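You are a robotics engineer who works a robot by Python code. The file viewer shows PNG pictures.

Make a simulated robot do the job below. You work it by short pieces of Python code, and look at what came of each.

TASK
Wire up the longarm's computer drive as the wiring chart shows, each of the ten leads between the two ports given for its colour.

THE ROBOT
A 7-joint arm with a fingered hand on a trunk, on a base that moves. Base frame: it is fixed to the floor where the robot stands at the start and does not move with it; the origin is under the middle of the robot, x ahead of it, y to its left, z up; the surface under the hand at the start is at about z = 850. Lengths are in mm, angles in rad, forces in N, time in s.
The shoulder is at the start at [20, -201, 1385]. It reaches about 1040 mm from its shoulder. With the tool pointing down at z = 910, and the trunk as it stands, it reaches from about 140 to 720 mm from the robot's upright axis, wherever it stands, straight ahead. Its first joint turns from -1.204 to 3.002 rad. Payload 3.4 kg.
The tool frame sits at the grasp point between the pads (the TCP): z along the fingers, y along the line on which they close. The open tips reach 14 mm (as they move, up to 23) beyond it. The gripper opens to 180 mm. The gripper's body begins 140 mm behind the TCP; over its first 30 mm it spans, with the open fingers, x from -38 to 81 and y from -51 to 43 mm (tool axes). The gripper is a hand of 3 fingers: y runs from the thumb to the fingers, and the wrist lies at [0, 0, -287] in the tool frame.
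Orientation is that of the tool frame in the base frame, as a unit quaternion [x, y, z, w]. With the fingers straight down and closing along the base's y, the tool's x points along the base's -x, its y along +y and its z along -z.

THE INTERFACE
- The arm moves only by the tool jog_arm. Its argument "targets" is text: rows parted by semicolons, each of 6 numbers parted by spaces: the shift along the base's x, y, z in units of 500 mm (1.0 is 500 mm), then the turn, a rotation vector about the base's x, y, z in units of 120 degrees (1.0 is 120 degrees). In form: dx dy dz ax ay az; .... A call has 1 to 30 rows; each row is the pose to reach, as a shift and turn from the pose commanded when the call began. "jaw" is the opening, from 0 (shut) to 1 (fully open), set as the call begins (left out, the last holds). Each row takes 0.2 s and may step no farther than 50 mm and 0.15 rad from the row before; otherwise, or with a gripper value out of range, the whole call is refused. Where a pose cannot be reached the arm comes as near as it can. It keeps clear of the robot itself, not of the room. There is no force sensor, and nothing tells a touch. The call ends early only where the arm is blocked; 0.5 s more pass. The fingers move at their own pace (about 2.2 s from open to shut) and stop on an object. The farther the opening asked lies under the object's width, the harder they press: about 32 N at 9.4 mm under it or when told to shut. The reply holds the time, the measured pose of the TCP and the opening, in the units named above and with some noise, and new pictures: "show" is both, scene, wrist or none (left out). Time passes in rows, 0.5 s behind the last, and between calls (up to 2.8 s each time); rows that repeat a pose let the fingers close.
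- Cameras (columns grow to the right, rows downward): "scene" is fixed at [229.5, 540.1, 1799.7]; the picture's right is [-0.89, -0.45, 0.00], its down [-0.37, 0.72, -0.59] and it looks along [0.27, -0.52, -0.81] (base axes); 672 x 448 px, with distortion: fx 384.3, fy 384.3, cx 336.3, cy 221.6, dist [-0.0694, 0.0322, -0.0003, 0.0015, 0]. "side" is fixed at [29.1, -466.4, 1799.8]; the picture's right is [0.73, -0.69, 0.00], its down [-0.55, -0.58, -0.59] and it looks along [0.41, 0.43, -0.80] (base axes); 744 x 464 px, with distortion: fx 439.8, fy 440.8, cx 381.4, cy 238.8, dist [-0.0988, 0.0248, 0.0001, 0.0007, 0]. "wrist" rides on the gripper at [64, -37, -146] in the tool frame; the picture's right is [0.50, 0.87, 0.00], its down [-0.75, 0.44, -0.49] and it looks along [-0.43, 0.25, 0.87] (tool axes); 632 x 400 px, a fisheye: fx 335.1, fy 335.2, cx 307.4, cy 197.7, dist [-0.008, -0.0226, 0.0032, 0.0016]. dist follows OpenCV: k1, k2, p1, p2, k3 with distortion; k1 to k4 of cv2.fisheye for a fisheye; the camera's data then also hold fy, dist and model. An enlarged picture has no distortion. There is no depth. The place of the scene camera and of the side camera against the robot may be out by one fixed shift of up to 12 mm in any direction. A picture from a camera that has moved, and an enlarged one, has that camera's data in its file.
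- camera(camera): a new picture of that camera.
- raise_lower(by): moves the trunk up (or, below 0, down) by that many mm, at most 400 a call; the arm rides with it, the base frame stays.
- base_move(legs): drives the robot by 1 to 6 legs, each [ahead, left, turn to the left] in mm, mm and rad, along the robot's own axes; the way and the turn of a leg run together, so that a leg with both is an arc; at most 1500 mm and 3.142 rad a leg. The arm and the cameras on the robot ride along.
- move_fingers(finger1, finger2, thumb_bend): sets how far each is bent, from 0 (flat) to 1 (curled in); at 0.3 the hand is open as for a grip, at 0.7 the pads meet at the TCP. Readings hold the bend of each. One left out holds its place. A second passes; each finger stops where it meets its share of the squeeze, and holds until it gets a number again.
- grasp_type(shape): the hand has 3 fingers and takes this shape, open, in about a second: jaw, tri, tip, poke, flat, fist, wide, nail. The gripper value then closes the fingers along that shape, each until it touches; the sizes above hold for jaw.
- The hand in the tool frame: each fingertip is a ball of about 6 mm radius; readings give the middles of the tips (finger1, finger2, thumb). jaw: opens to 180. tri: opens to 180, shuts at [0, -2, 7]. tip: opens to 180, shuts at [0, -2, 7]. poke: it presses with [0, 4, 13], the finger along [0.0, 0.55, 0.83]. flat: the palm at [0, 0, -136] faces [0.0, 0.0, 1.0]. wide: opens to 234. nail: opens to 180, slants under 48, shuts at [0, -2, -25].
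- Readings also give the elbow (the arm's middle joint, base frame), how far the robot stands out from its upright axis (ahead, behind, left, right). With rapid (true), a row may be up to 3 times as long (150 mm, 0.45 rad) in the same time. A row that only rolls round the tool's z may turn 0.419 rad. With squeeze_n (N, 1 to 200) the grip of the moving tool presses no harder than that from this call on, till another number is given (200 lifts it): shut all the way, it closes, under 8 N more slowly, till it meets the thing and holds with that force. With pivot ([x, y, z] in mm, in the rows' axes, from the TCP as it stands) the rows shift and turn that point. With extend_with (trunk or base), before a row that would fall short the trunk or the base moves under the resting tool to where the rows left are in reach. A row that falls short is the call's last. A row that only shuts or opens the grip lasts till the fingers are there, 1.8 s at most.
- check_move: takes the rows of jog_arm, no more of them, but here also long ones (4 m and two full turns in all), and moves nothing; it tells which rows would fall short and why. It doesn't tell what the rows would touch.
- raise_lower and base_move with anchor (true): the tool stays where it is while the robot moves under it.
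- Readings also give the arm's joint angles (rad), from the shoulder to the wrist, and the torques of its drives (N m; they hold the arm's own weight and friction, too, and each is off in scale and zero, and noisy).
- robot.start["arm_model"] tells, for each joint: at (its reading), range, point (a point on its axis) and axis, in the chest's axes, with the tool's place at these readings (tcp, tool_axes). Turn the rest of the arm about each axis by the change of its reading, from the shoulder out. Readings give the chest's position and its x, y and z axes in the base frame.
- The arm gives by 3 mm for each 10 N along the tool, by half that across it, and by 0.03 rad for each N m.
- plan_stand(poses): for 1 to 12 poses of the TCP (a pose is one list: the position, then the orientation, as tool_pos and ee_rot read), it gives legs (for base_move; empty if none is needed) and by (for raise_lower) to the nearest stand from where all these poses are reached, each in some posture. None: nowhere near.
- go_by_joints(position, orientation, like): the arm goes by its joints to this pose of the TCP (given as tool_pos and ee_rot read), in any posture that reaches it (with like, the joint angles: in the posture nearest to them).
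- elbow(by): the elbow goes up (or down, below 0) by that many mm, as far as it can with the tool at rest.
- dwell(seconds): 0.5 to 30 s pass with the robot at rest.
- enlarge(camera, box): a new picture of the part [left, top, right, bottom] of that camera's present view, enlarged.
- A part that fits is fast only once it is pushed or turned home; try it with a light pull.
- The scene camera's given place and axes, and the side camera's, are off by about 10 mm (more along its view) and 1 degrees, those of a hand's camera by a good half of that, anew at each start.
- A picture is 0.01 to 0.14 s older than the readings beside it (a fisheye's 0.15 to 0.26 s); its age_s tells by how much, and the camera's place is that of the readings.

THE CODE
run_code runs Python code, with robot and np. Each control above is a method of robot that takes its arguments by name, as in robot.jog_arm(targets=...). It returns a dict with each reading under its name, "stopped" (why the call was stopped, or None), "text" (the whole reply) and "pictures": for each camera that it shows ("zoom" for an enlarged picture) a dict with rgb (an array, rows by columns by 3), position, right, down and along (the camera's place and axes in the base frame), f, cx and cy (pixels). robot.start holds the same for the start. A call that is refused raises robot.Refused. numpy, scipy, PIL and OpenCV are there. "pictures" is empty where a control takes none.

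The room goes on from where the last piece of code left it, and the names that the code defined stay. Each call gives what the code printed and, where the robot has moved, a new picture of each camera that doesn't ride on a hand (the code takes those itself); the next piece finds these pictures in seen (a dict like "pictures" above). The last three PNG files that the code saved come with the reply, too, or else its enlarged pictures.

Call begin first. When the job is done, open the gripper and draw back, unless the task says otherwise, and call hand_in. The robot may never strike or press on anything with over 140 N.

Request:
begin()

```text
The code runs in /workdir/runs/start0.
time: 0.0
tool_pos: [391.4, -466.5, 1208.6]
ee_rot: [0.0, 1.0, 0.0, 0.0]
width: 179.6
shape: jaw
bend: [0.3, 0.3, 0.3]
fingertips: [[83.2, 48.0, 7.2], [-82.2, 48.7, 7.2], [0.9, -95.5, 7.8]]
joint angles: [1.227, 1.541, -0.881, 2.171, 1.756, -1.861, -0.92]
joint torques: [8.95, 8.7, 8.84, -1.42, -1.02, -0.1, 0.04]
elbow: [60.2, -584.5, 1390.9]
trunk travel left (down, up): [-491.0, 52.0]
robot x, y, heading: [-1.0, -0.9, 0.005]
stands out: [484.0, 256.0, 237.0, 666.0]
chest position: [2.4, -8.9, 1384.9]
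chest axes: [[1.0, 0.0, -0.003], [0.0, 1.0, 0.006], [0.003, -0.006, 1.0]]
at 0 s; pictures: scene, side
```

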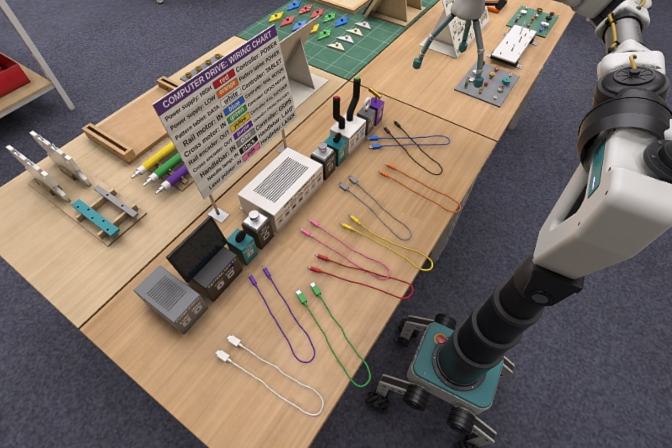

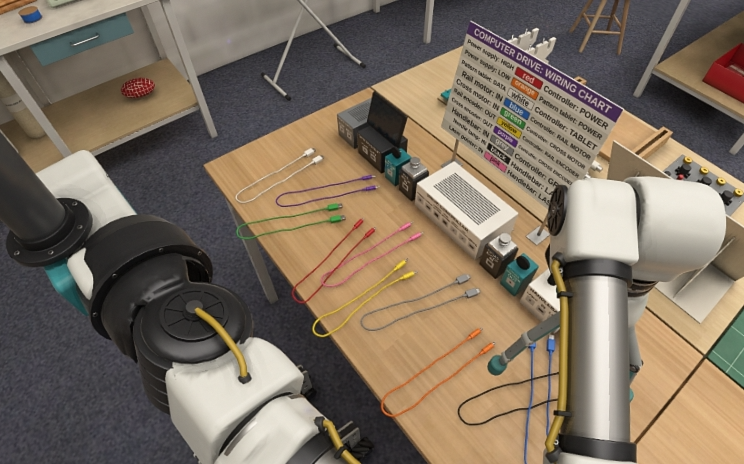

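```python
import cv2, json
from PIL import Image
print(robot.start.keys())
for k,v in robot.start.items():
    if k not in('pictures',): print(k, v)
for k,p in robot.start['pictures'].items():
    print(k,{a:b for a,b in p.items() if a!='rgb'})
r=robot.enlarge(camera='side',box=[430,10,640,220])
print(r['text'])
z=r['pictures']['zoom']; print({a:b for a,b in z.items() if a!='rgb'}, z['rgb'].shape)
Image.fromarray(z['rgb']).save('a.png')
r=robot.enlarge(camera='scene',box=[140,15,310,205])
Image.fromarray(r['pictures']['zoom']['rgb']).save('b.png')
r=robot.camera(camera='wrist')
z=r['pictures']['wrist']; print({a:b for a,b in z.items() if a!='rgb'}, z['rgb'].shape)
Image.fromarray(z['rgb']).save('c.png')
```

```text
dict_keys(['stopped', 'text', 'time', 'tool_pos', 'ee_rot', 'width', 'shape', 'bend', 'fingertips', 'joint angles', 'joint torques', 'elbow', 'trunk travel left (down, up)', 'robot x, y, heading', 'stands out', 'chest position', 'chest axes', 'pictures', 'arm_model'])
stopped None
text time: 0.0
tool_pos: [391.4, -466.5, 1208.6]
ee_rot: [0.0, 1.0, 0.0, 0.0]
width: 179.6
shape: jaw
bend: [0.3, 0.3, 0.3]
fingertips: [[83.2, 48.0, 7.2], [-82.2, 48.7, 7.2], [0.9, -95.5, 7.8]]
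joint angles: [1.227, 1.541, -0.881, 2.171, 1.756, -1.861, -0.92]
joint torques: [8.95, 8.7, 8.84, -1.42, -1.02, -0.1, 0.04]
elbow: [60.2, -584.5, 1390.9]
trunk travel left (down, up): [-491.0, 52.0]
robot x, y, heading: [-1.0, -0.9, 0.005]
stands out: [484.0, 256.0, 237.0, 666.0]
chest position: [2.4, -8.9, 1384.9]
chest axes: [[1.0, 0.0, -0.003], [0.0, 1.0, 0.006], [0.003, -0.006, 1.0]]
time 0.0
tool_pos [391.4, -466.5, 1208.6]
ee_rot [0.0, 1.0, 0.0, 0.0]
width 179.6
shape jaw
bend [0.3, 0.3, 0.3]
fingertips [[83.2, 48.0, 7.2], [-82.2, 48.7, 7.2], [0.9, -95.5, 7.8]]
joint angles [1.227, 1.541, -0.881, 2.171, 1.756, -1.861, -0.92]
joint torques [8.95, 8.7, 8.84, -1.42, -1.02, -0.1, 0.04]
elbow [60.2, -584.5, 1390.9]
trunk travel left (down, up) [-491.0, 52.0]
robot x, y, heading [-1.0, -0.9, 0.005]
stands out [484.0, 256.0, 237.0, 666.0]
chest position [2.4, -8.9, 1384.9]
chest axes [[1.0, 0.0, -0.003], [0.0, 1.0, 0.006], [0.003, -0.006, 1.0]]
arm_model {'at': [1.22627, 1.54182, -0.88191, 2.17049, 1.75563, -1.8607, -0.91996], 'range': [[-1.15192, 2.96706], [-0.40143, 2.56563], [-2.56563, 2.56563], [0.03491, 2.51327], [-2.86234, 2.86234], [-2.00713, 2.00713], [-3.00197, 3.00197]], 'point': [[18.0, -117.7, 1.3], [18.0, -192.6, 1.8], [21.1, -308.0, 1.3], [58.6, -576.5, 11.2], [162.9, -536.1, 49.3], [387.0, -447.8, 118.1], [387.2, -448.4, 63.1]], 'axis': [[0.0, -1.0, 0.006], [-0.3365, -0.0057, -0.9417], [0.0272, -0.9996, -0.0037], [-0.3386, -0.0127, 0.9409], [0.7611, 0.5843, 0.2818], [0.6061, -0.7953, 0.012], [0.0039, -0.0122, -0.9999]], 'slides': [False, False, False, False, False, False, False], 'tcp': [388.1, -451.3, -169.1], 'tool_axes': [[-1.0, -0.0003, -0.0039], [-0.0003, 0.9999, -0.0122], [0.0039, -0.0122, -0.9999]]}
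scene {'position': array([ 229.5,  540.1, 1799.7]), 'right': array([-0.8908, -0.4543,  0.    ]), 'down': array([-0.3683,  0.7221, -0.5856]), 'along': array([ 0.266 , -0.5216, -0.8106]), 'f': 384.3, 'cx': 336.3, 'cy': 221.6, 'fy': 384.3, 'dist': array([-0.0694,  0.0322, -0.0003,  0.0015,  0.    ]), 'model': 'radial', 'age_s': 0.027}
wrist {'position': array([ 327.9, -502.5, 1353.8]), 'right': array([-5.001e-01,  8.660e-01,  7.000e-04]), 'down': array([0.7542, 0.4351, 0.4918]), 'along': array([ 0.4255,  0.2465, -0.8707]), 'f': 335.1, 'cx': 307.4, 'cy': 197.7, 'fy': 335.2, 'dist': array([-0.008 , -0.0226,  0.0032,  0.0016]), 'model': 'fisheye', 'age_s': 0.206}
side {'position': array([  29.1, -466.4, 1799.8]), 'right': array([ 0.7261, -0.6876,  0.    ]), 'down': array([-0.5532, -0.5842, -0.5939]), 'along': array([ 0.4084,  0.4312, -0.8045]), 'f': 439.8, 'cx': 381.4, 'cy': 238.8, 'fy': 440.8, 'dist': array([-0.0988,  0.0248,  0.0001,  0.0007,  0.    ]), 'model': 'radial', 'age_s': 0.041}
2.07 times; it has an f, cx and cy of its own
{'position': array([  29.1, -466.4, 1799.8]), 'right': array([ 0.7261, -0.6876,  0.    ]), 'down': array([-0.5532, -0.5842, -0.5939]), 'along': array([ 0.4084,  0.4312, -0.8045]), 'f': 911.3, 'cx': 38.1, 'cy': 500.7, 'age_s': 0.041} (462, 744, 3)
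{'position': array([ 327.9, -502.5, 1353.8]), 'right': array([-5.001e-01,  8.660e-01,  7.000e-04]), 'down': array([0.7542, 0.4351, 0.4918]), 'along': array([ 0.4255,  0.2465, -0.8707]), 'f': 335.1, 'cx': 307.4, 'cy': 197.7, 'fy': 335.2, 'dist': array([-0.008 , -0.0226,  0.0032,  0.0016]), 'model': 'fisheye', 'age_s': 0.206} (400, 632, 3)
at 0 s; pictures: a.png, b.png, c.png
```

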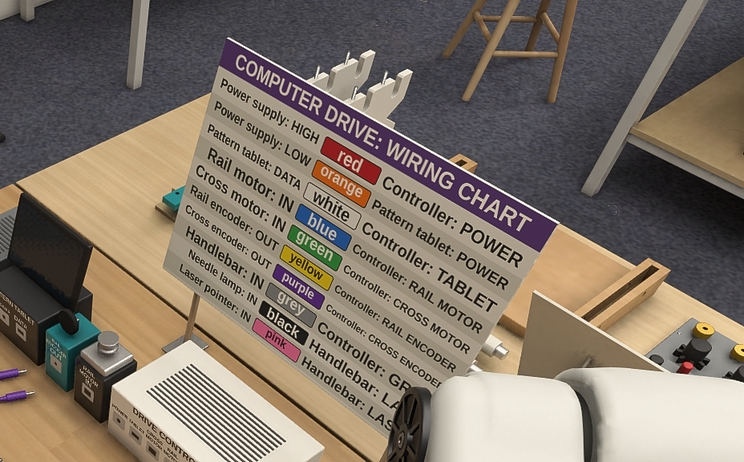

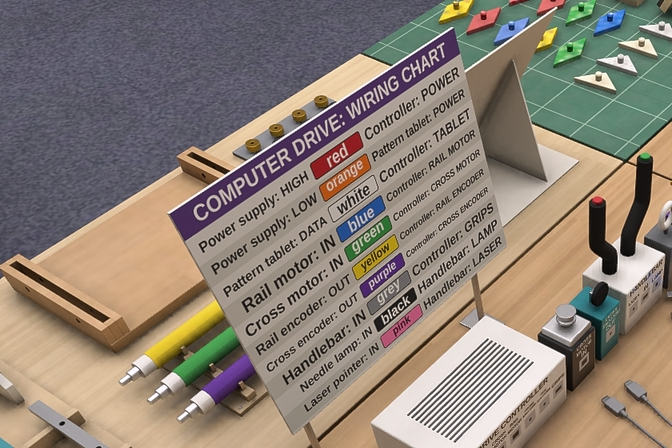

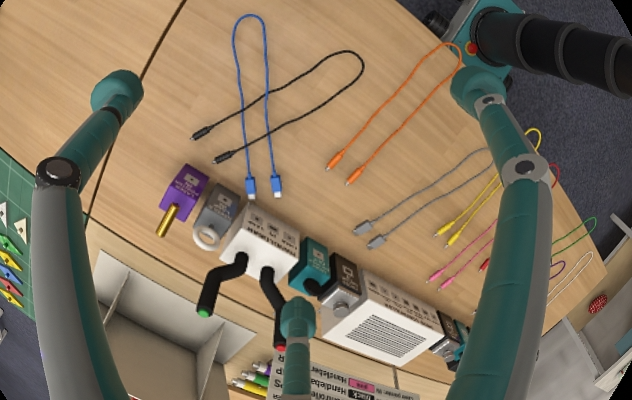

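```python
def zoom(cam,box,name=None):
    r=robot.enlarge(camera=cam,box=[int(b) for b in box])
    z=r['pictures']['zoom']
    if name: Image.fromarray(z['rgb']).save(name)
    return z
z1=zoom('scene',[130,215,260,335],'a.png')
z2=zoom('scene',[225,140,345,250],'b.png')
z3=zoom('scene',[300,70,410,180],'c.png')
```

```text
at 0 s; pictures: a.png, b.png, c.png
```

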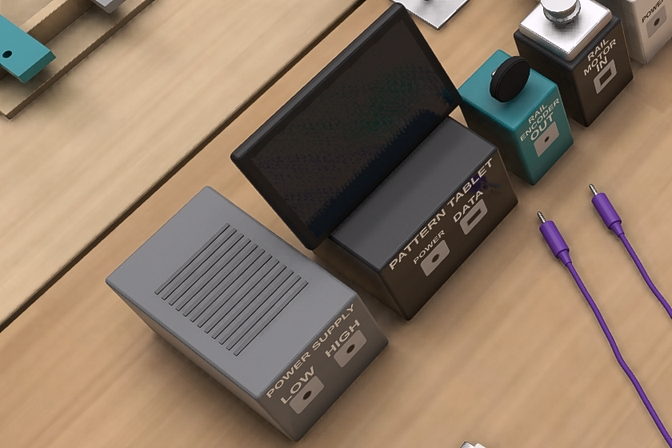

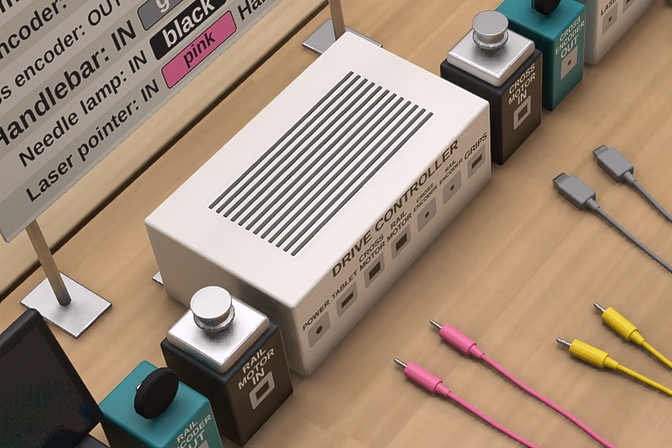

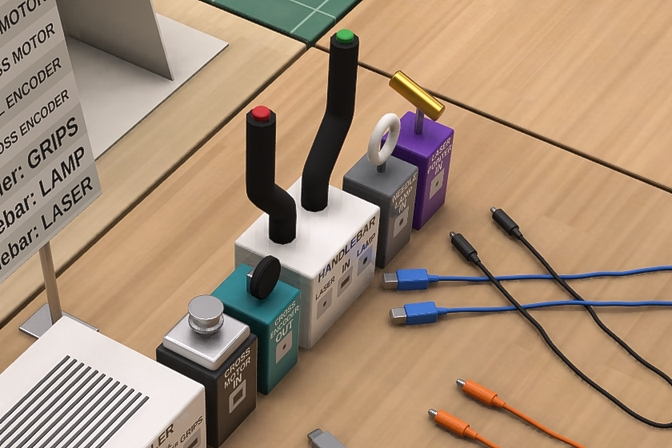

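```python
z4=zoom('side',[290,90,440,220],'a.png')
z5=zoom('side',[390,160,540,290],'b.png')
z6=zoom('wrist',[150,110,400,320],'c.png')
```

```text
at 0 s; pictures: a.png, b.png, c.png
```

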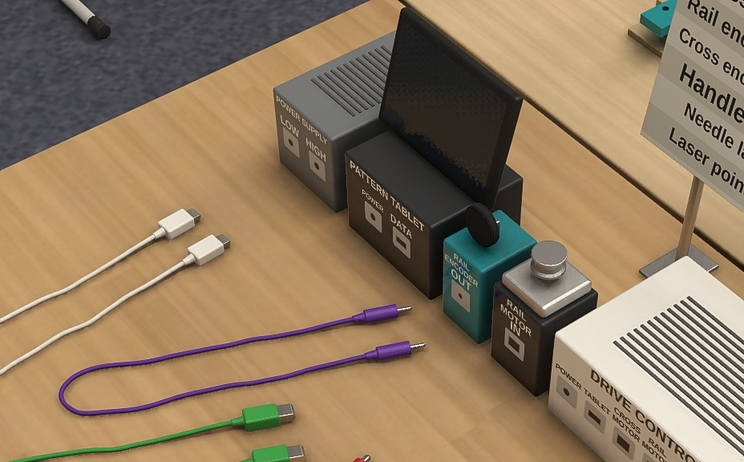

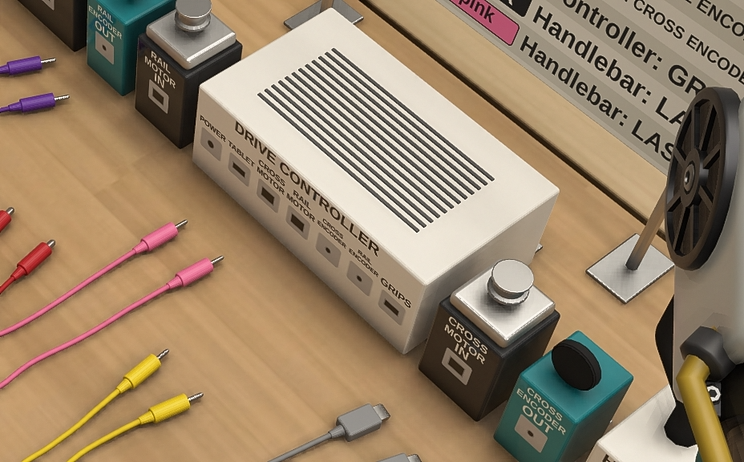

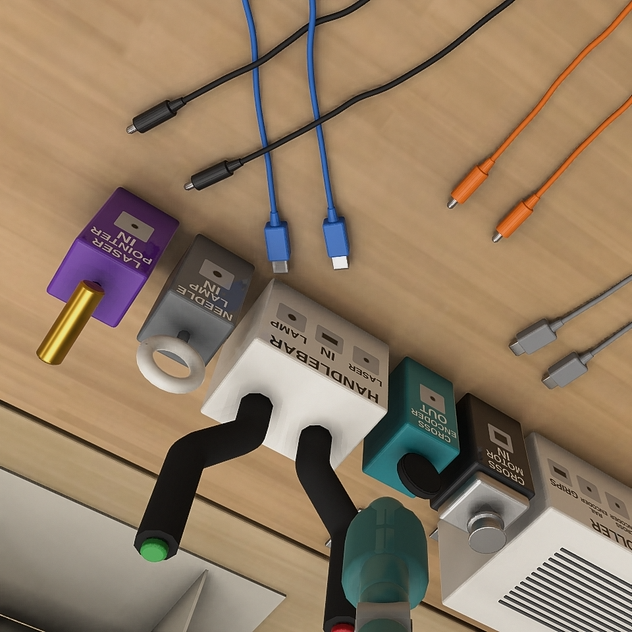

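```python
import time
from scipy.spatial.transform import Rotation as Rot
from scipy.optimize import least_squares
np.set_printoptions(precision=2,suppress=True,linewidth=160)
def camR(p):
    R=np.array([p['right'],p['down'],p['along']],float).T
    u,s,vt=np.linalg.svd(R); return u@vt
def pix2cam(p,uv):
    uv=np.array(uv,float).reshape(-1,1,2)
    K=np.array([[p['f'],0,p['cx']],[0,p.get('fy',p['f']),p['cy']],[0,0,1.]])
    m=p.get('model')
    if m=='fisheye':
        n=cv2.fisheye.undistortPoints(uv,K,np.array(p['dist'],float)).reshape(-1,2)
    elif m=='radial':
        n=cv2.undistortPoints(uv,K,np.array(p['dist'],float)).reshape(-1,2)
    else:
        n=(uv.reshape(-1,2)-K[:2,2])/np.array([K[0,0],K[1,1]])
    d=np.c_[n,np.ones(len(n))]
    return d/np.linalg.norm(d,axis=1)[:,None]
def cam2pix(p,X):
    X=np.array(X,float).reshape(-1,3)
    K=np.array([[p['f'],0,p['cx']],[0,p.get('fy',p['f']),p['cy']],[0,0,1.]])
    m=p.get('model')
    if m=='fisheye':
        r=np.hypot(X[:,0],X[:,1])+1e-12; th=np.arctan2(r,X[:,2]); k=p['dist']
        td=th*(1+k[0]*th**2+k[1]*th**4+k[2]*th**6+k[3]*th**8)
        return np.c_[K[0,0]*td*X[:,0]/r+K[0,2],K[1,1]*td*X[:,1]/r+K[1,2]]
    if m=='radial':
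        return cv2.projectPoints(X.reshape(-1,1,3),np.zeros(3),np.zeros(3),K,np.array(p['dist'],float))[0].reshape(-1,2)
    return np.c_[K[0,0]*X[:,0]/X[:,2]+K[0,2],K[1,1]*X[:,1]/X[:,2]+K[1,2]]
def rays(p,uv): return np.array(p['position'],float),pix2cam(p,uv)@camR(p).T
def proj(p,X): return cam2pix(p,(np.array(X,float).reshape(-1,3)-p['position'])@camR(p))
def onplane(p,uv,val,ax=2):
    o,d=rays(p,uv); t=(val-o[ax])/d[:,ax]; return o+d*t[:,None]
def tri(obs):
    A=np.zeros((3,3));b=np.zeros(3);L=[]
    for p,uv in obs:
        o,d=rays(p,uv);d=d[0];M=np.eye(3)-np.outer(d,d);A+=M;b+=M@o;L.append((o,M))
    X=np.linalg.solve(A,b)
    return X,[round(float(np.linalg.norm(M@(X-o))),2) for o,M in L]
print('LOW',tri([(z1,(306,395)),(z4,(290,142))]))
print('HIGH',tri([(z1,(350,348)),(z4,(317,165))]))
print('T POWER',tri([(z1,(434,258)),(z4,(373,216))]))
print('T DATA',tri([(z1,(473,217)),(z4,(401,243))]))
print('RENC',tri([(z1,(546,139)),(z4,(460,295))]))
print('RMOT',tri([(z1,(605,76)),(z4,(514,344))]))
for n,a,b in [('POWER',(319,329),(211,144)),('TAB',(347,298),(239,169)),('CM',(375,270),(268,196)),('RM',(402,242),(298,223)),('CE',(427,214),(329,250)),('RE',(452,187),(359,278)),('GR',(477,160),(391,307)),('CMOT',(522,110),(457,369))]:
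    print(n,tri([(z2,a),(z5,b)]))
for n,a,b in [('CENC',(283,347),(433,398)),('LASER',(324,303),(367,359)),('IN',(345,282),(330,338)),('LAMP',(365,261),(292,317)),('NL',(399,222),(217,273)),('LP',(436,182),(135,226))]:
    print(n,tri([(z3,a),(z6,b)]))
print('purple tips',tri([(z1,(541,213)),(z4,(411,309))]),tri([(z1,(591,185)),(z4,(425,346))]))
for sh in ['tip','nail','tri','jaw']:
    r=robot.grasp_type(shape=sh)
    for w in [60,40,30,20,10,0]:
        r=robot.jog_arm(targets='0 0 0 0 0 0',jaw=w/180)
        print(sh,w,r['width'],r['bend'],r['fingertips'],r['time'])
```

```text
LOW (array([694.7 , 404.65, 912.36]), [12.49, 12.49])
HIGH (array([691.51, 365.53, 911.48]), [11.59, 11.59])
T POWER (array([684.41, 285.63, 908.71]), [10.86, 10.86])
T DATA (array([680.51, 246.44, 906.78]), [10.76, 10.76])
RENC (array([672.85, 168.49, 906.24]), [9.52, 9.52])
RMOT (array([666.27, 100.53, 904.76]), [8.81, 8.81])
POWER (array([660.23,  37.46, 903.31]), [8.05, 8.05])
TAB (array([656.89,   4.93, 903.67]), [7.9, 7.9])
CM (array([653.53, -27.67, 902.01]), [7.26, 7.26])
RM (array([650.27, -60.37, 901.16]), [6.64, 6.64])
CE (array([647.69, -92.89, 900.74]), [6.32, 6.32])
RE (array([ 643.93, -124.89,  900.89]), [6.31, 6.31])
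GR (array([ 640.2 , -157.67,  901.29]), [6.08, 6.08])
CMOT (array([ 634.57, -222.65,  898.72]), [6.44, 6.44])
CENC (array([ 638.07, -297.08,  894.15]), [3.38, 3.38])
LASER (array([ 630.17, -359.19,  895.21]), [3.43, 3.43])
IN (array([ 626.27, -391.65,  895.03]), [4.19, 4.19])
LAMP (array([ 622.6 , -423.75,  895.47]), [4.81, 4.81])
NL (array([ 616.95, -484.83,  894.55]), [4.27, 4.27])
LP (array([ 608.15, -546.54,  898.13]), [4.53, 4.53])
purple tips (array([656.25, 209.06, 872.14]), [10.15, 10.15]) (array([637.21, 171.51, 869.96]), [10.26, 10.26])
tip 60 58.3 [0.57, 0.57, 0.57] [[31.0, 18.8, 7.6], [-31.9, 18.7, 8.1], [-0.7, -35.3, 7.4]] 4.1
tip 40 39.2 [0.62, 0.62, 0.61] [[21.7, 12.7, 7.8], [-21.0, 13.2, 6.4], [0.6, -26.4, 7.0]] 5.1
tip 30 30.4 [0.63, 0.63, 0.63] [[18.1, 10.6, 7.3], [-18.3, 10.8, 6.9], [0.3, -21.5, 6.9]] 6.1
tip 20 19.9 [0.68, 0.68, 0.66] [[11.7, 6.3, 5.5], [-10.8, 6.1, 5.5], [-0.4, -14.1, 6.6]] 6.7
tip 10 8.7 [0.68, 0.68, 0.68] [[9.3, 5.9, 8.7], [-10.1, 5.9, 8.0], [0.0, -11.9, 7.8]] 7.5
tip 0 0.2 [0.7, 0.7, 0.73] [[3.4, 4.7, 6.8], [-2.3, 3.9, 7.2], [0.6, -0.9, 4.7]] 8.5
nail 60 60.2 [0.58, 0.58, 0.48] [[31.9, 17.7, -8.9], [-32.2, 18.4, -9.1], [-0.3, -35.6, -8.7]] 11.7
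nail 40 39.4 [0.67, 0.67, 0.48] [[21.7, 13.2, -24.5], [-21.5, 12.9, -24.9], [0.0, -25.9, -25.2]] 12.9
nail 30 29.0 [0.69, 0.69, 0.48] [[18.7, 10.0, -24.6], [-17.7, 10.0, -24.5], [-0.1, -21.8, -24.5]] 13.9
nail 20 19.4 [0.71, 0.71, 0.48] [[14.1, 8.1, -24.5], [-14.7, 8.4, -25.2], [0.1, -16.1, -25.8]] 14.9
nail 10 9.7 [0.73, 0.73, 0.48] [[8.7, 5.3, -24.9], [-9.8, 5.2, -25.0], [0.5, -11.3, -25.6]] 15.9
nail 0 0.2 [0.75, 0.75, 0.5] [[3.8, 3.6, -25.3], [-3.6, 2.6, -26.0], [0.6, -2.5, -26.2]] 16.9
tri 60 59.6 [0.57, 0.57, 0.57] [[31.1, 18.5, 6.9], [-31.9, 18.2, 7.1], [0.0, -35.4, 6.8]] 20.2
tri 40 39.8 [0.61, 0.62, 0.61] [[21.6, 12.8, 7.5], [-21.9, 12.6, 7.5], [0.6, -26.0, 7.0]] 21.6
tri 30 25.8 [0.68, 0.68, 0.64] [[11.0, 6.2, 5.0], [-10.5, 6.9, 4.6], [-0.5, -15.6, 5.1]] 22.3
tri 20 18.7 [0.67, 0.66, 0.65] [[13.0, 6.1, 7.1], [-12.9, 6.6, 6.0], [0.2, -15.9, 6.9]] 23.3
tri 10 8.8 [0.68, 0.69, 0.68] [[9.0, 4.8, 7.3], [-9.4, 5.4, 7.8], [-0.3, -11.1, 6.8]] 24.1
tri 0 0.0 [0.7, 0.71, 0.71] [[3.7, 3.5, 7.2], [-2.9, 3.1, 6.8], [0.4, -3.0, 6.3]] 25.1
jaw 60 59.1 [0.57, 0.57, 0.57] [[31.2, 17.6, 7.2], [-30.5, 18.0, 7.5], [0.1, -36.2, 6.8]] 28.4
jaw 40 40.6 [0.62, 0.62, 0.61] [[22.0, 12.4, 7.0], [-21.3, 12.8, 7.6], [-0.1, -26.6, 6.6]] 29.5
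jaw 30 30.5 [0.63, 0.64, 0.63] [[17.9, 10.9, 7.5], [-17.8, 10.3, 7.5], [0.0, -21.6, 7.0]] 30.4
jaw 20 20.8 [0.66, 0.66, 0.65] [[13.5, 8.0, 7.5], [-13.2, 7.7, 5.6], [-0.1, -15.8, 6.6]] 31.4
jaw 10 9.1 [0.69, 0.69, 0.68] [[8.2, 4.7, 7.0], [-7.9, 4.7, 6.7], [0.1, -10.2, 7.0]] 32.5
jaw 0 0.0 [0.71, 0.71, 0.72] [[2.7, 2.8, 7.2], [-3.9, 2.7, 6.0], [0.0, -3.8, 6.0]] 33.5
at 34 s; pictures: scene, side
```

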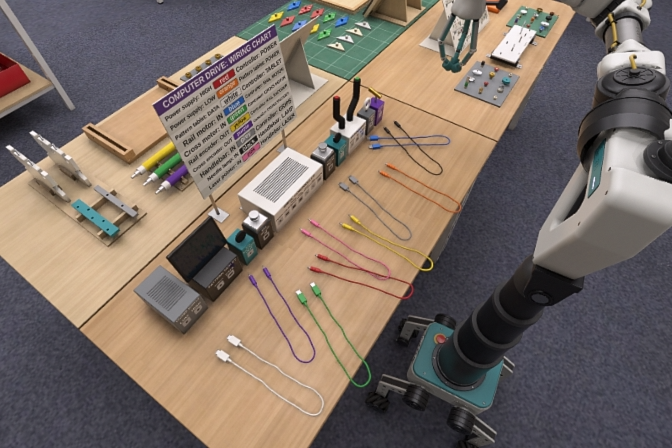

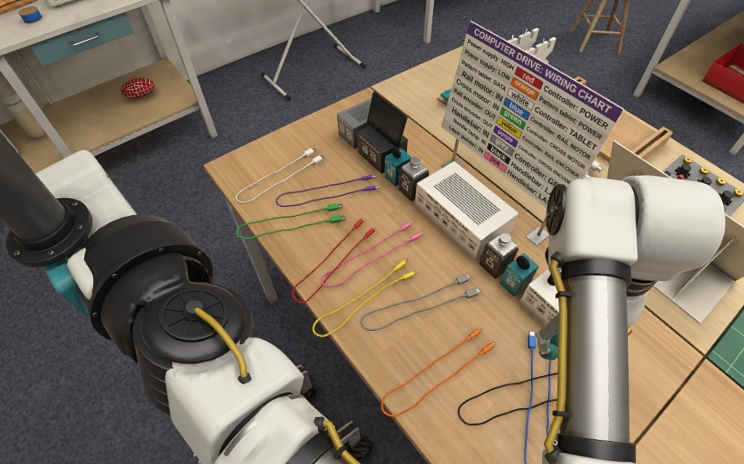

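```python
S={}
def upd(r):
    if 'tool_pos' in r: S['last']=r
    return r
S['p']=np.array([391.4,-466.5,1208.6]); S['R']=Rot.from_quat([0,1,0,0])
RD=Rot.from_quat([0,1,0,0])
def mkrows(p0,R0,way,step=40,astep=0.12,hold=0):
    rows=[];pa,Ra=p0,R0
    for pb,Rb in way:
        pb=np.array(pb,float); rv=(Rb*Ra.inv()).as_rotvec()
        n=max(1,int(np.ceil(max(np.linalg.norm(pb-pa)/step,np.linalg.norm(rv)/astep)-1e-9)))
        for i in range(1,n+1):
            rows.append((pa+(pb-pa)*i/n,Rot.from_rotvec(rv*i/n)*Ra))
        pa,Ra=pb,Rb
    rows+= [rows[-1]]*hold
    return rows
def rowtxt(p0,R0,rows):
    return '; '.join(' '.join('%.6f'%v for v in np.r_[(p-p0)/500,(R*R0.inv()).as_rotvec()/np.radians(120)]) for p,R in rows)
def go(p=None,R=None,step=40,astep=0.12,hold=0,w=None,way=None,**kw):
    if way is None: way=[(S['p'] if p is None else p,S['R'] if R is None else R)]
    rows=mkrows(S['p'],S['R'],way,step,astep,hold)
    if w is not None: kw['jaw']=float(np.clip(w/180,0,1))
    while rows:
        ch,rows=rows[:30],rows[30:]
        r=upd(robot.jog_arm(targets=rowtxt(S['p'],S['R'],ch),**kw))
        kw.pop('jaw',None)
        if r['stopped']:
            print('STOPPED',r['stopped'],r['text'][:400]); sync(r); return r
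        S['p'],S['R']=ch[-1]
    e=np.array(r['tool_pos'])-S['p']; ea=(Rot.from_quat(r['ee_rot'])*S['R'].inv()).as_rotvec()
    if np.linalg.norm(e)>3 or np.linalg.norm(ea)>0.03: print('off',e,ea)
    return r
def sync(r):
    S['p']=np.array(r['tool_pos'],float); S['R']=Rot.from_quat(r['ee_rot'])
def chk(p,R):
    r=robot.check_move(targets=rowtxt(S['p'],S['R'],[(np.array(p,float),R)])); return r['text']
def save(z,name): Image.fromarray(z['rgb'] if isinstance(z,dict) else z).save(name)
r=go([420,-150,1150],RD,w=12)
print(r['text'])
for cam,nm in (('scene','a.png'),('side','b.png')):
    p=robot.start['pictures'][cam]; c=proj(p,S['p']+[0,0,70])[0]; print(c)
    zoom(cam,[c[0]-70,c[1]-70,c[0]+70,c[1]+70],nm)
r=robot.camera(camera='wrist'); save(r['pictures']['wrist'],'c.png'); print(r['text'])
```

```text
time: 36.7
tool_pos: [418.8, -147.9, 1149.4]
ee_rot: [0.0, 1.0, 0.0, -0.001]
width: 11.6
shape: jaw
bend: [0.67, 0.67, 0.67]
fingertips: [[10.8, 6.7, 8.5], [-10.7, 5.6, 6.5], [-0.2, -12.9, 7.2]]
joint angles: [1.463, 0.88, -1.244, 2.363, 1.693, -1.792, -0.086]
joint torques: [16.23, 1.43, 8.23, -1.17, -1.04, -0.06, 0.01]
elbow: [289.8, -475.0, 1358.4]
joints allow a turn about the tool's z of: [3.142, -2.793]
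trunk travel left (down, up): [-491.0, 52.0]
robot x, y, heading: [-1.0, -0.9, 0.005]
stands out: [480.0, 255.0, 237.0, 561.0]
chest position: [3.5, -6.6, 1378.0]
chest axes: [[1.0, 0.0, -0.0044], [0.0, 1.0, 0.0045], [0.0044, -0.0045, 1.0]]
[398.77 122.19]
[419.57 206.05]
taken
at 37 s; pictures: scene, side, a.png, b.png, c.png
```

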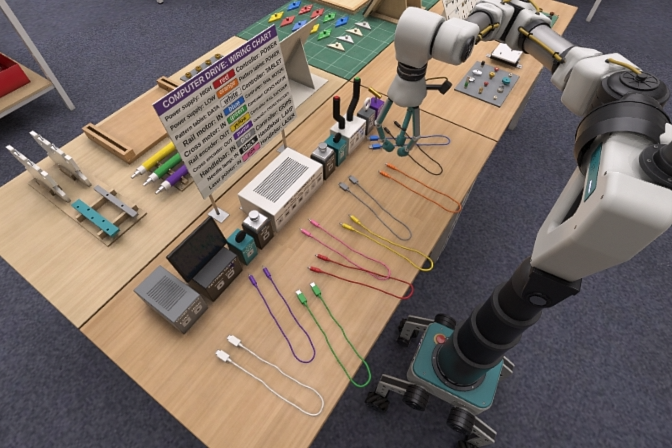

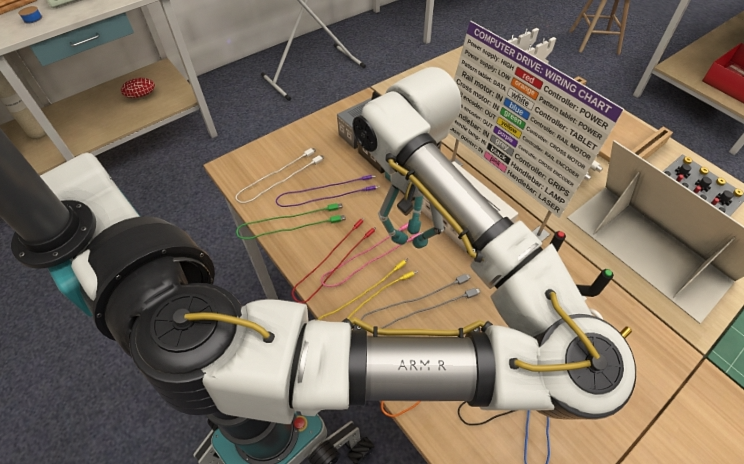

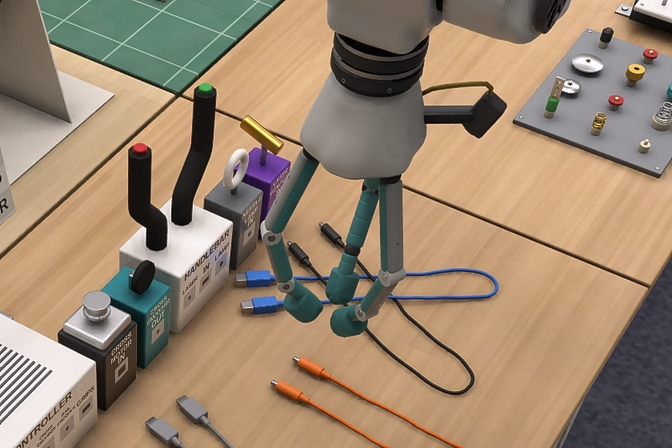

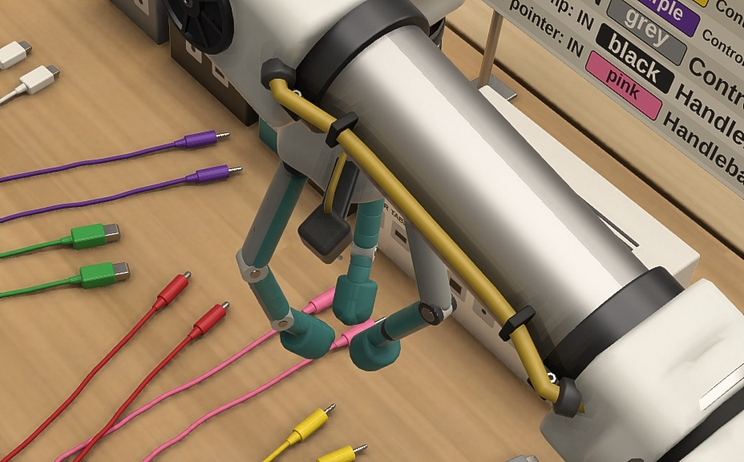

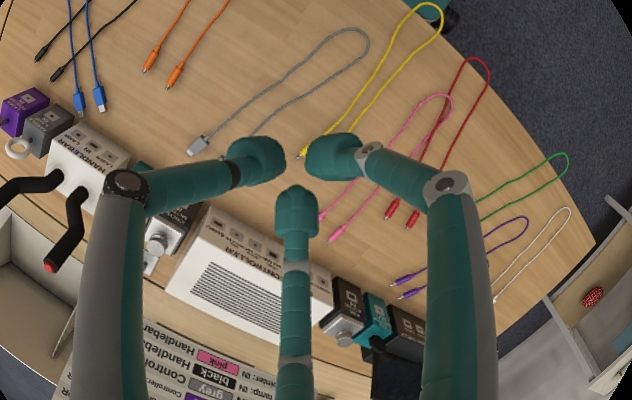

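```python
def mosaic(ims,name,cols=2,scale=1.0):
    ims=[(i['rgb'] if isinstance(i,dict) else i) for i in ims]
    if scale!=1: ims=[cv2.resize(i,None,fx=scale,fy=scale,interpolation=cv2.INTER_AREA if scale<1 else cv2.INTER_CUBIC) for i in ims]
    h=max(i.shape[0] for i in ims); w=max(i.shape[1] for i in ims); rows=(len(ims)+cols-1)//cols
    M=np.zeros((h*rows,w*cols,3),np.uint8)
    for k,i in enumerate(ims): M[k//cols*h:k//cols*h+i.shape[0],k%cols*w:k%cols*w+i.shape[1]]=i
    Image.fromarray(M).save(name)
def zat(cam,X,half,p=None):
    if p is None: p=robot.camera(camera=cam)['pictures'][cam]
    c=proj(p,X)[0]; H,W=p['rgb'].shape[:2]
    hx=half*(W/H if cam!='wrist' else 1)
    c=np.array([np.clip(c[0],hx,W-hx),np.clip(c[1],half,H-half)])
    return zoom(cam,[c[0]-hx,c[1]-half,c[0]+hx,c[1]+half])
ims=[];ims2=[]
for sh in ['tip','nail']:
    robot.grasp_type(shape=sh); r=go(w=12,hold=8); print(r['fingertips'])
    zc=0 if sh=='tip' else 25
    ims.append(zat('wrist',S['p']+[0,0,zc],70)); ims2.append(zat('scene',S['p']+[0,0,zc+20],36)); ims2.append(zat('side',S['p']+[0,0,zc+20],38))
mosaic(ims,'a.png'); mosaic(ims2,'b.png')
```

```text
[[10.6, 5.1, 8.5], [-10.5, 6.2, 7.9], [0.7, -12.3, 6.4]]
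[[11.5, 5.8, -25.0], [-11.6, 6.3, -25.1], [0.2, -13.1, -24.9]]
at 48 s; pictures: scene, side, a.png, b.png
```

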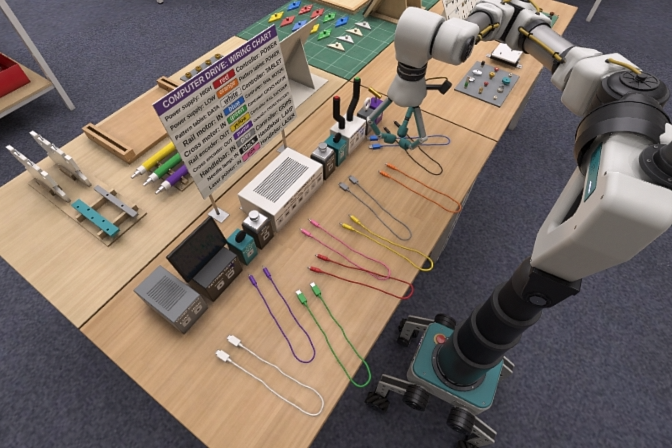

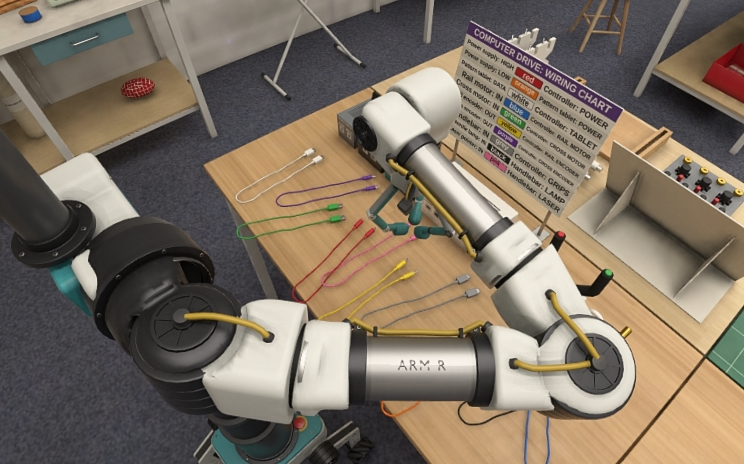

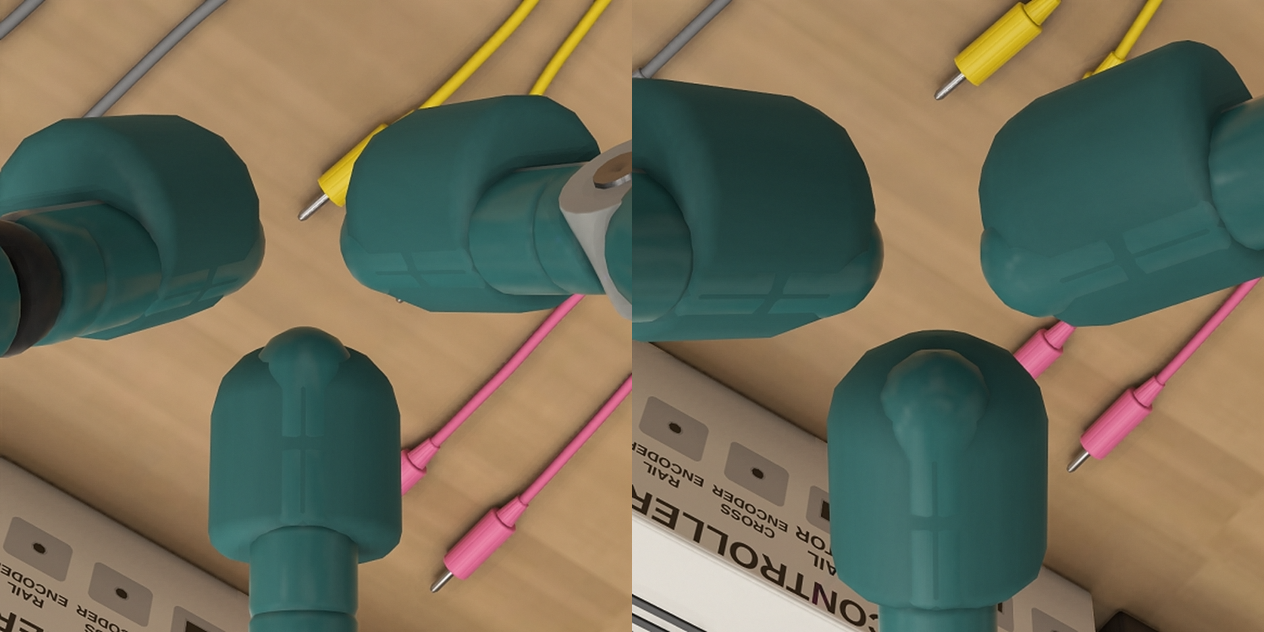

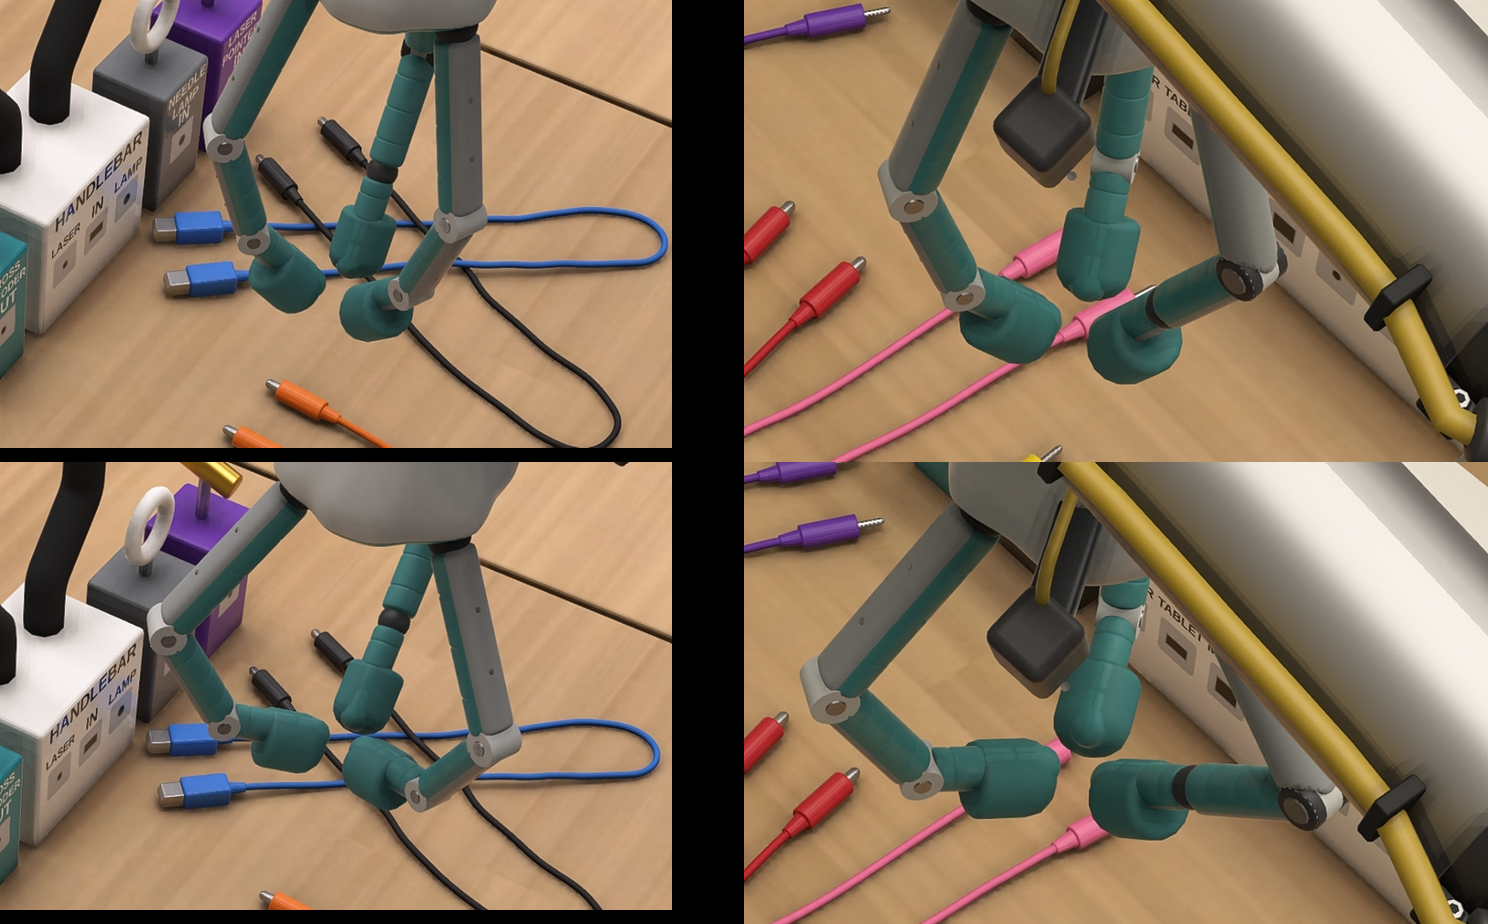

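```python
robot.grasp_type(shape='tip')
ims=[]
for b in [0,0.15,0.3,0.5,0.6,0.7,0.8,0.9,1.0]:
    r=robot.move_fingers(finger2=b); r=robot.dwell(seconds=1.0)
    print(b,r['bend'],r['fingertips'],r['width'])
    if b in (0,0.5,0.8,1.0): ims.append(zat('scene',S['p']+[0,0,60],50))
mosaic(ims,'a.png')
print(r['text'])
r=robot.camera(camera='wrist'); save(r['pictures']['wrist'],'c.png')
```

```text
0 [0.3, 0.0, 0.3] [[83.5, 48.5, 7.1], [-119.6, 69.6, -14.3], [-0.1, -95.6, 7.0]] 151.8
0.15 [0.3, 0.15, 0.3] [[83.5, 48.5, 7.1], [-103.0, 59.2, -3.0], [-0.1, -95.6, 7.0]] 151.8
0.3 [0.3, 0.3, 0.3] [[83.5, 48.5, 7.1], [-83.3, 48.6, 7.0], [-0.1, -95.6, 7.0]] 151.8
0.5 [0.3, 0.5, 0.3] [[83.5, 48.5, 7.1], [-44.2, 26.1, 6.8], [-0.1, -95.6, 7.0]] 151.8
0.6 [0.3, 0.6, 0.3] [[83.5, 48.5, 7.1], [-25.0, 14.9, 7.1], [-0.1, -95.6, 7.0]] 151.8
0.7 [0.3, 0.7, 0.3] [[83.5, 48.5, 7.1], [-5.1, 3.4, 6.7], [-0.1, -95.6, 7.0]] 151.8
0.8 [0.3, 0.8, 0.3] [[83.5, 48.5, 7.1], [17.4, -10.5, -12.5], [-0.1, -95.6, 7.0]] 151.8
0.9 [0.3, 0.9, 0.3] [[83.5, 48.5, 7.1], [33.0, -19.3, -41.2], [-0.1, -95.6, 7.0]] 151.8
1.0 [0.3, 1.0, 0.3] [[83.5, 48.5, 7.1], [38.4, -21.9, -70.2], [-0.1, -95.6, 7.0]] 151.8
time: 66.4
tool_pos: [418.8, -148.1, 1149.3]
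ee_rot: [0.0, 1.0, 0.0, -0.001]
width: 151.8
shape: fingers
bend: [0.3, 1.0, 0.3]
fingertips: [[83.5, 48.5, 7.1], [38.4, -21.9, -70.2], [-0.1, -95.6, 7.0]]
joint angles: [1.463, 0.881, -1.244, 2.363, 1.693, -1.792, -0.087]
joint torques: [16.81, 1.83, 8.22, -0.93, -0.96, -0.06, 0.01]
elbow: [289.8, -475.0, 1358.4]
trunk travel left (down, up): [-484.0, 59.0]
robot x, y, heading: [-1.0, -0.9, 0.005]
stands out: [466.0, 255.0, 237.0, 561.0]
chest position: [3.5, -6.4, 1378.0]
chest axes: [[1.0, 0.0, -0.0044], [0.0, 1.0, 0.0043], [0.0044, -0.0043, 1.0]]
at 66 s; pictures: scene, side, a.png, c.png
```

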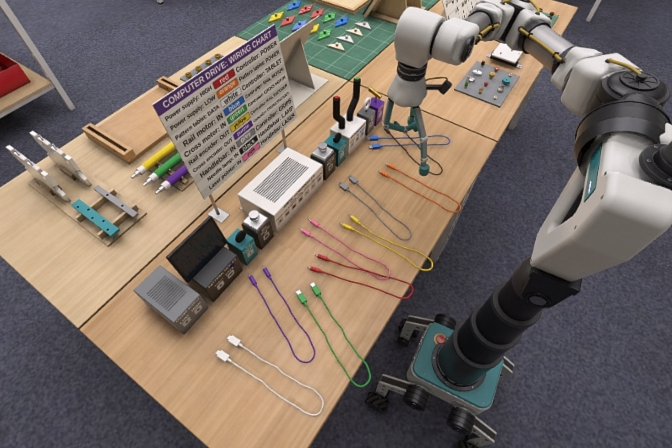

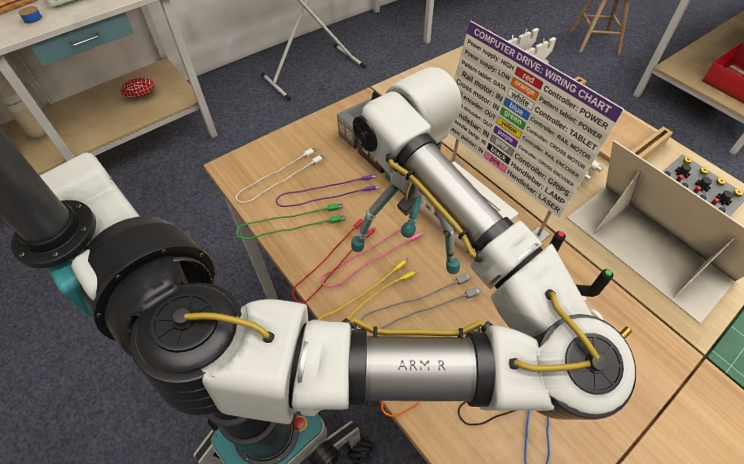

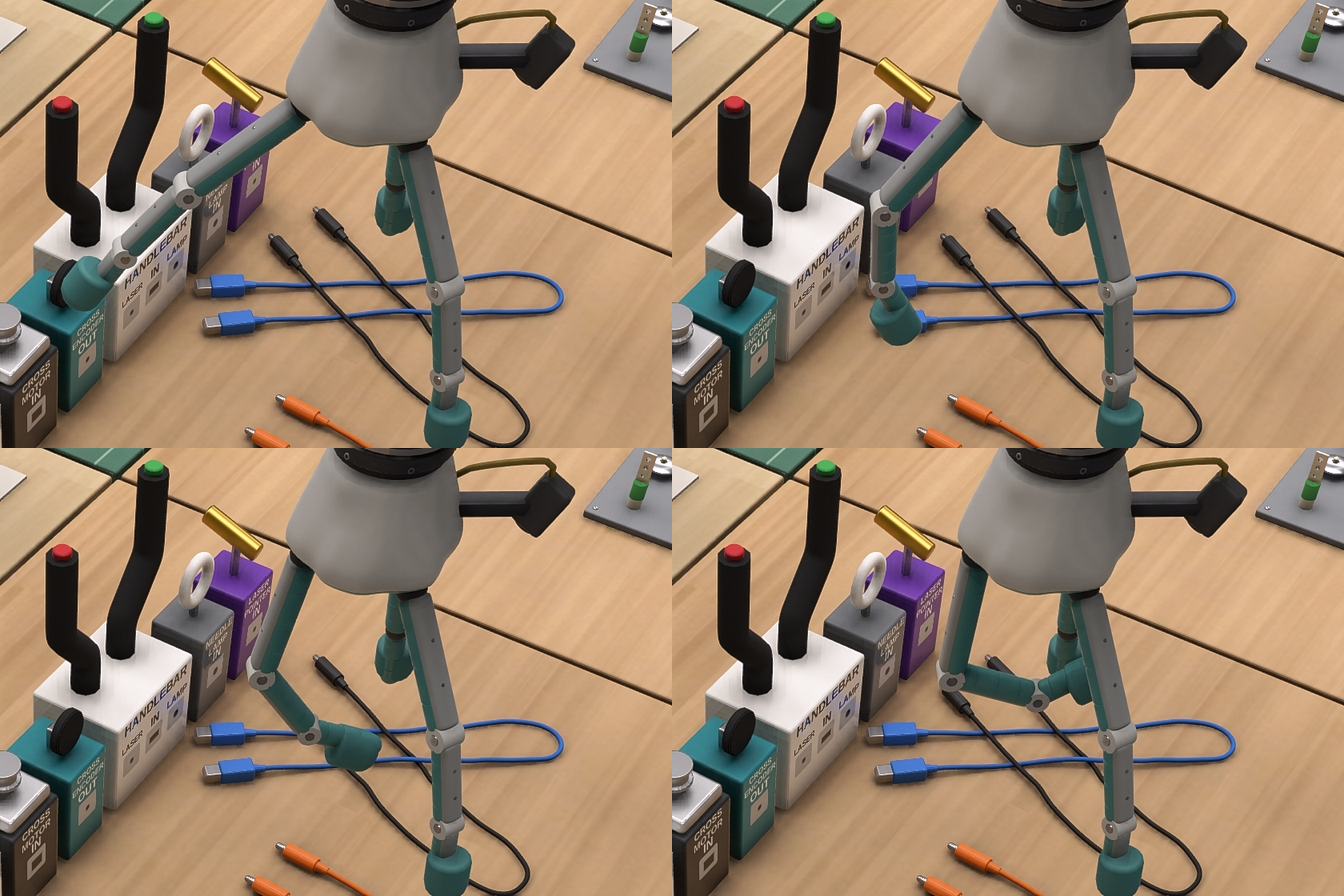

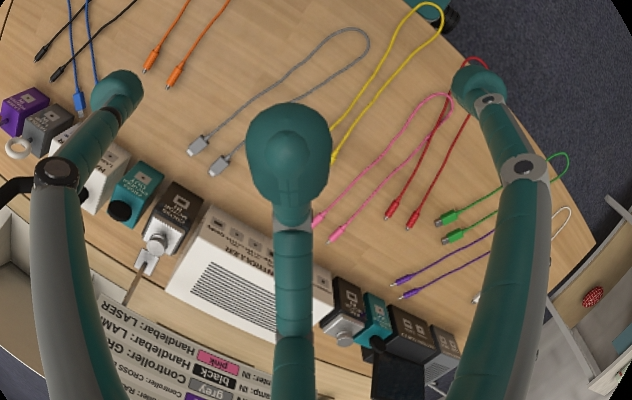

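```python
print({a:b for a,b in z6.items() if a!='rgb'})
# table outline
sc=robot.start['pictures']['scene']; sd=robot.start['pictures']['side']
print(onplane(sc,[(81,328),(310,447),(400,300),(497,139)],850)); print(onplane(sd,[(204,166),(300,310),(410,463)],850))
r=robot.move_fingers(finger1=0.3,finger2=0.3,thumb_bend=0.3)
ROW=np.radians(-5.2)   # yaw of the insertion direction
def Rpinch(yaw,tilt,mode='T'):
    # plug direction u (horizontal, at yaw); mode T: thumb curled, plug along tool +y ; mode F: finger1 curled, plug away from finger1
    u=np.array([np.cos(yaw),np.sin(yaw),0]); up=np.array([0,0,1.])
    z=np.sin(tilt)*u-np.cos(tilt)*up; f=np.cos(tilt)*u+np.sin(tilt)*up
    R=Rot.from_matrix(np.array([np.cross(f,z),f,z]).T)
    if mode=='F': R=R*Rot.from_rotvec([0,0,-np.radians(120)])
    if mode=='C': R=R*Rot.from_rotvec([0,0,-np.radians(60)])  # camera behind
    return R
for mode in 'TFC':
    for P in ([630,-60,900],[600,-546,900],[670,400,900],[480,-100,860]):
        print(mode,P,chk(P,Rpinch(ROW,np.radians(30),mode)))
```

```text
{'position': array([ 327.9, -502.5, 1353.8]), 'right': array([-0.5 ,  0.87,  0.  ]), 'down': array([0.75, 0.44, 0.49]), 'along': array([ 0.43,  0.25, -0.87]), 'f': 755.6, 'cx': 406.3, 'cy': 268.2, 'age_s': 0.206}
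[[ 979.26  536.73  850.  ]
 [ 317.81  493.79  850.  ]
 [ 272.73   81.62  850.  ]
 [ 186.68 -670.78  850.  ]]
[[ 302.55  628.91  850.  ]
 [ 222.23   23.08  850.  ]
 [ 172.32 -397.64  850.  ]]
T [630, -60, 900] every row is in reach
fingertips at the last pose, as now bent (base frame): [[682.0, 21.0, 919.0], [628.0, -71.0, 915.0], [550.0, -51.0, 847.0]]
T [600, -546, 900] every row is in reach
fingertips at the last pose, as now bent (base frame): [[652.0, -465.0, 919.0], [598.0, -557.0, 915.0], [520.0, -537.0, 847.0]]
T [670, 400, 900] would fall short: row 1 (row 1: joint 2 at its end (1 is at the shoulder); short by 108.0 mm and 0.279 rad; no clear posture reaches the last pose from here; it does with the base 71.0 mm ahead and 71.0 to the left and the trunk moved by -300.0; with extend_with the robot looks for a place from which the rows are in reach)
fingertips at the last pose, as now bent (base frame): [[722.0, 481.0, 919.0], [668.0, 389.0, 915.0], [590.0, 409.0, 847.0]]
T [480, -100, 860] every row is in reach
fingertips at the last pose, as now bent (base frame): [[532.0, -19.0, 879.0], [478.0, -111.0, 875.0], [400.0, -91.0, 807.0]]
F [630, -60, 900] every row is in reach
fingertips at the last pose, as now bent (base frame): [[549.0, -51.0, 846.0], [631.0, -46.0, 915.0], [666.0, -145.0, 919.0]]
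F [600, -546, 900] every row is in reach
fingertips at the last pose, as now bent (base frame): [[519.0, -537.0, 846.0], [601.0, -532.0, 915.0], [636.0, -631.0, 919.0]]
F [670, 400, 900] would fall short: row 1 (row 1: joint 2 at its end (1 is at the shoulder); short by 132.0 mm and 0.14 rad; no clear posture reaches the last pose from here; it does with the base 71.0 mm ahead and 71.0 to the left and the trunk moved by -300.0; with extend_with the robot looks for a place from which the rows are in reach)
fingertips at the last pose, as now bent (base frame): [[589.0, 409.0, 846.0], [671.0, 414.0, 915.0], [706.0, 315.0, 919.0]]
F [480, -100, 860] every row is in reach
fingertips at the last pose, as now bent (base frame): [[399.0, -91.0, 806.0], [481.0, -86.0, 875.0], [516.0, -185.0, 879.0]]
C [630, -60, 900] every row is in reach
fingertips at the last pose, as now bent (base frame): [[598.0, 29.0, 870.0], [636.0, -59.0, 919.0], [584.0, -137.0, 871.0]]
C [600, -546, 900] every row is in reach
fingertips at the last pose, as now bent (base frame): [[568.0, -457.0, 870.0], [606.0, -545.0, 919.0], [554.0, -623.0, 871.0]]
C [670, 400, 900] would fall short: row 1 (row 1: joint 2 at its end (1 is at the shoulder); short by 120.0 mm and 0.157 rad; no clear posture reaches the last pose from here; it does with the base 71.0 mm ahead and 71.0 to the left and the trunk moved by -300.0; with extend_with the robot looks for a place from which the rows are in reach)
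fingertips at the last pose, as now bent (base frame): [[638.0, 489.0, 870.0], [676.0, 401.0, 919.0], [624.0, 323.0, 871.0]]
C [480, -100, 860] every row is in reach
fingertips at the last pose, as now bent (base frame): [[448.0, -11.0, 830.0], [486.0, -99.0, 879.0], [434.0, -177.0, 831.0]]
at 68 s; pictures: scene, side
```

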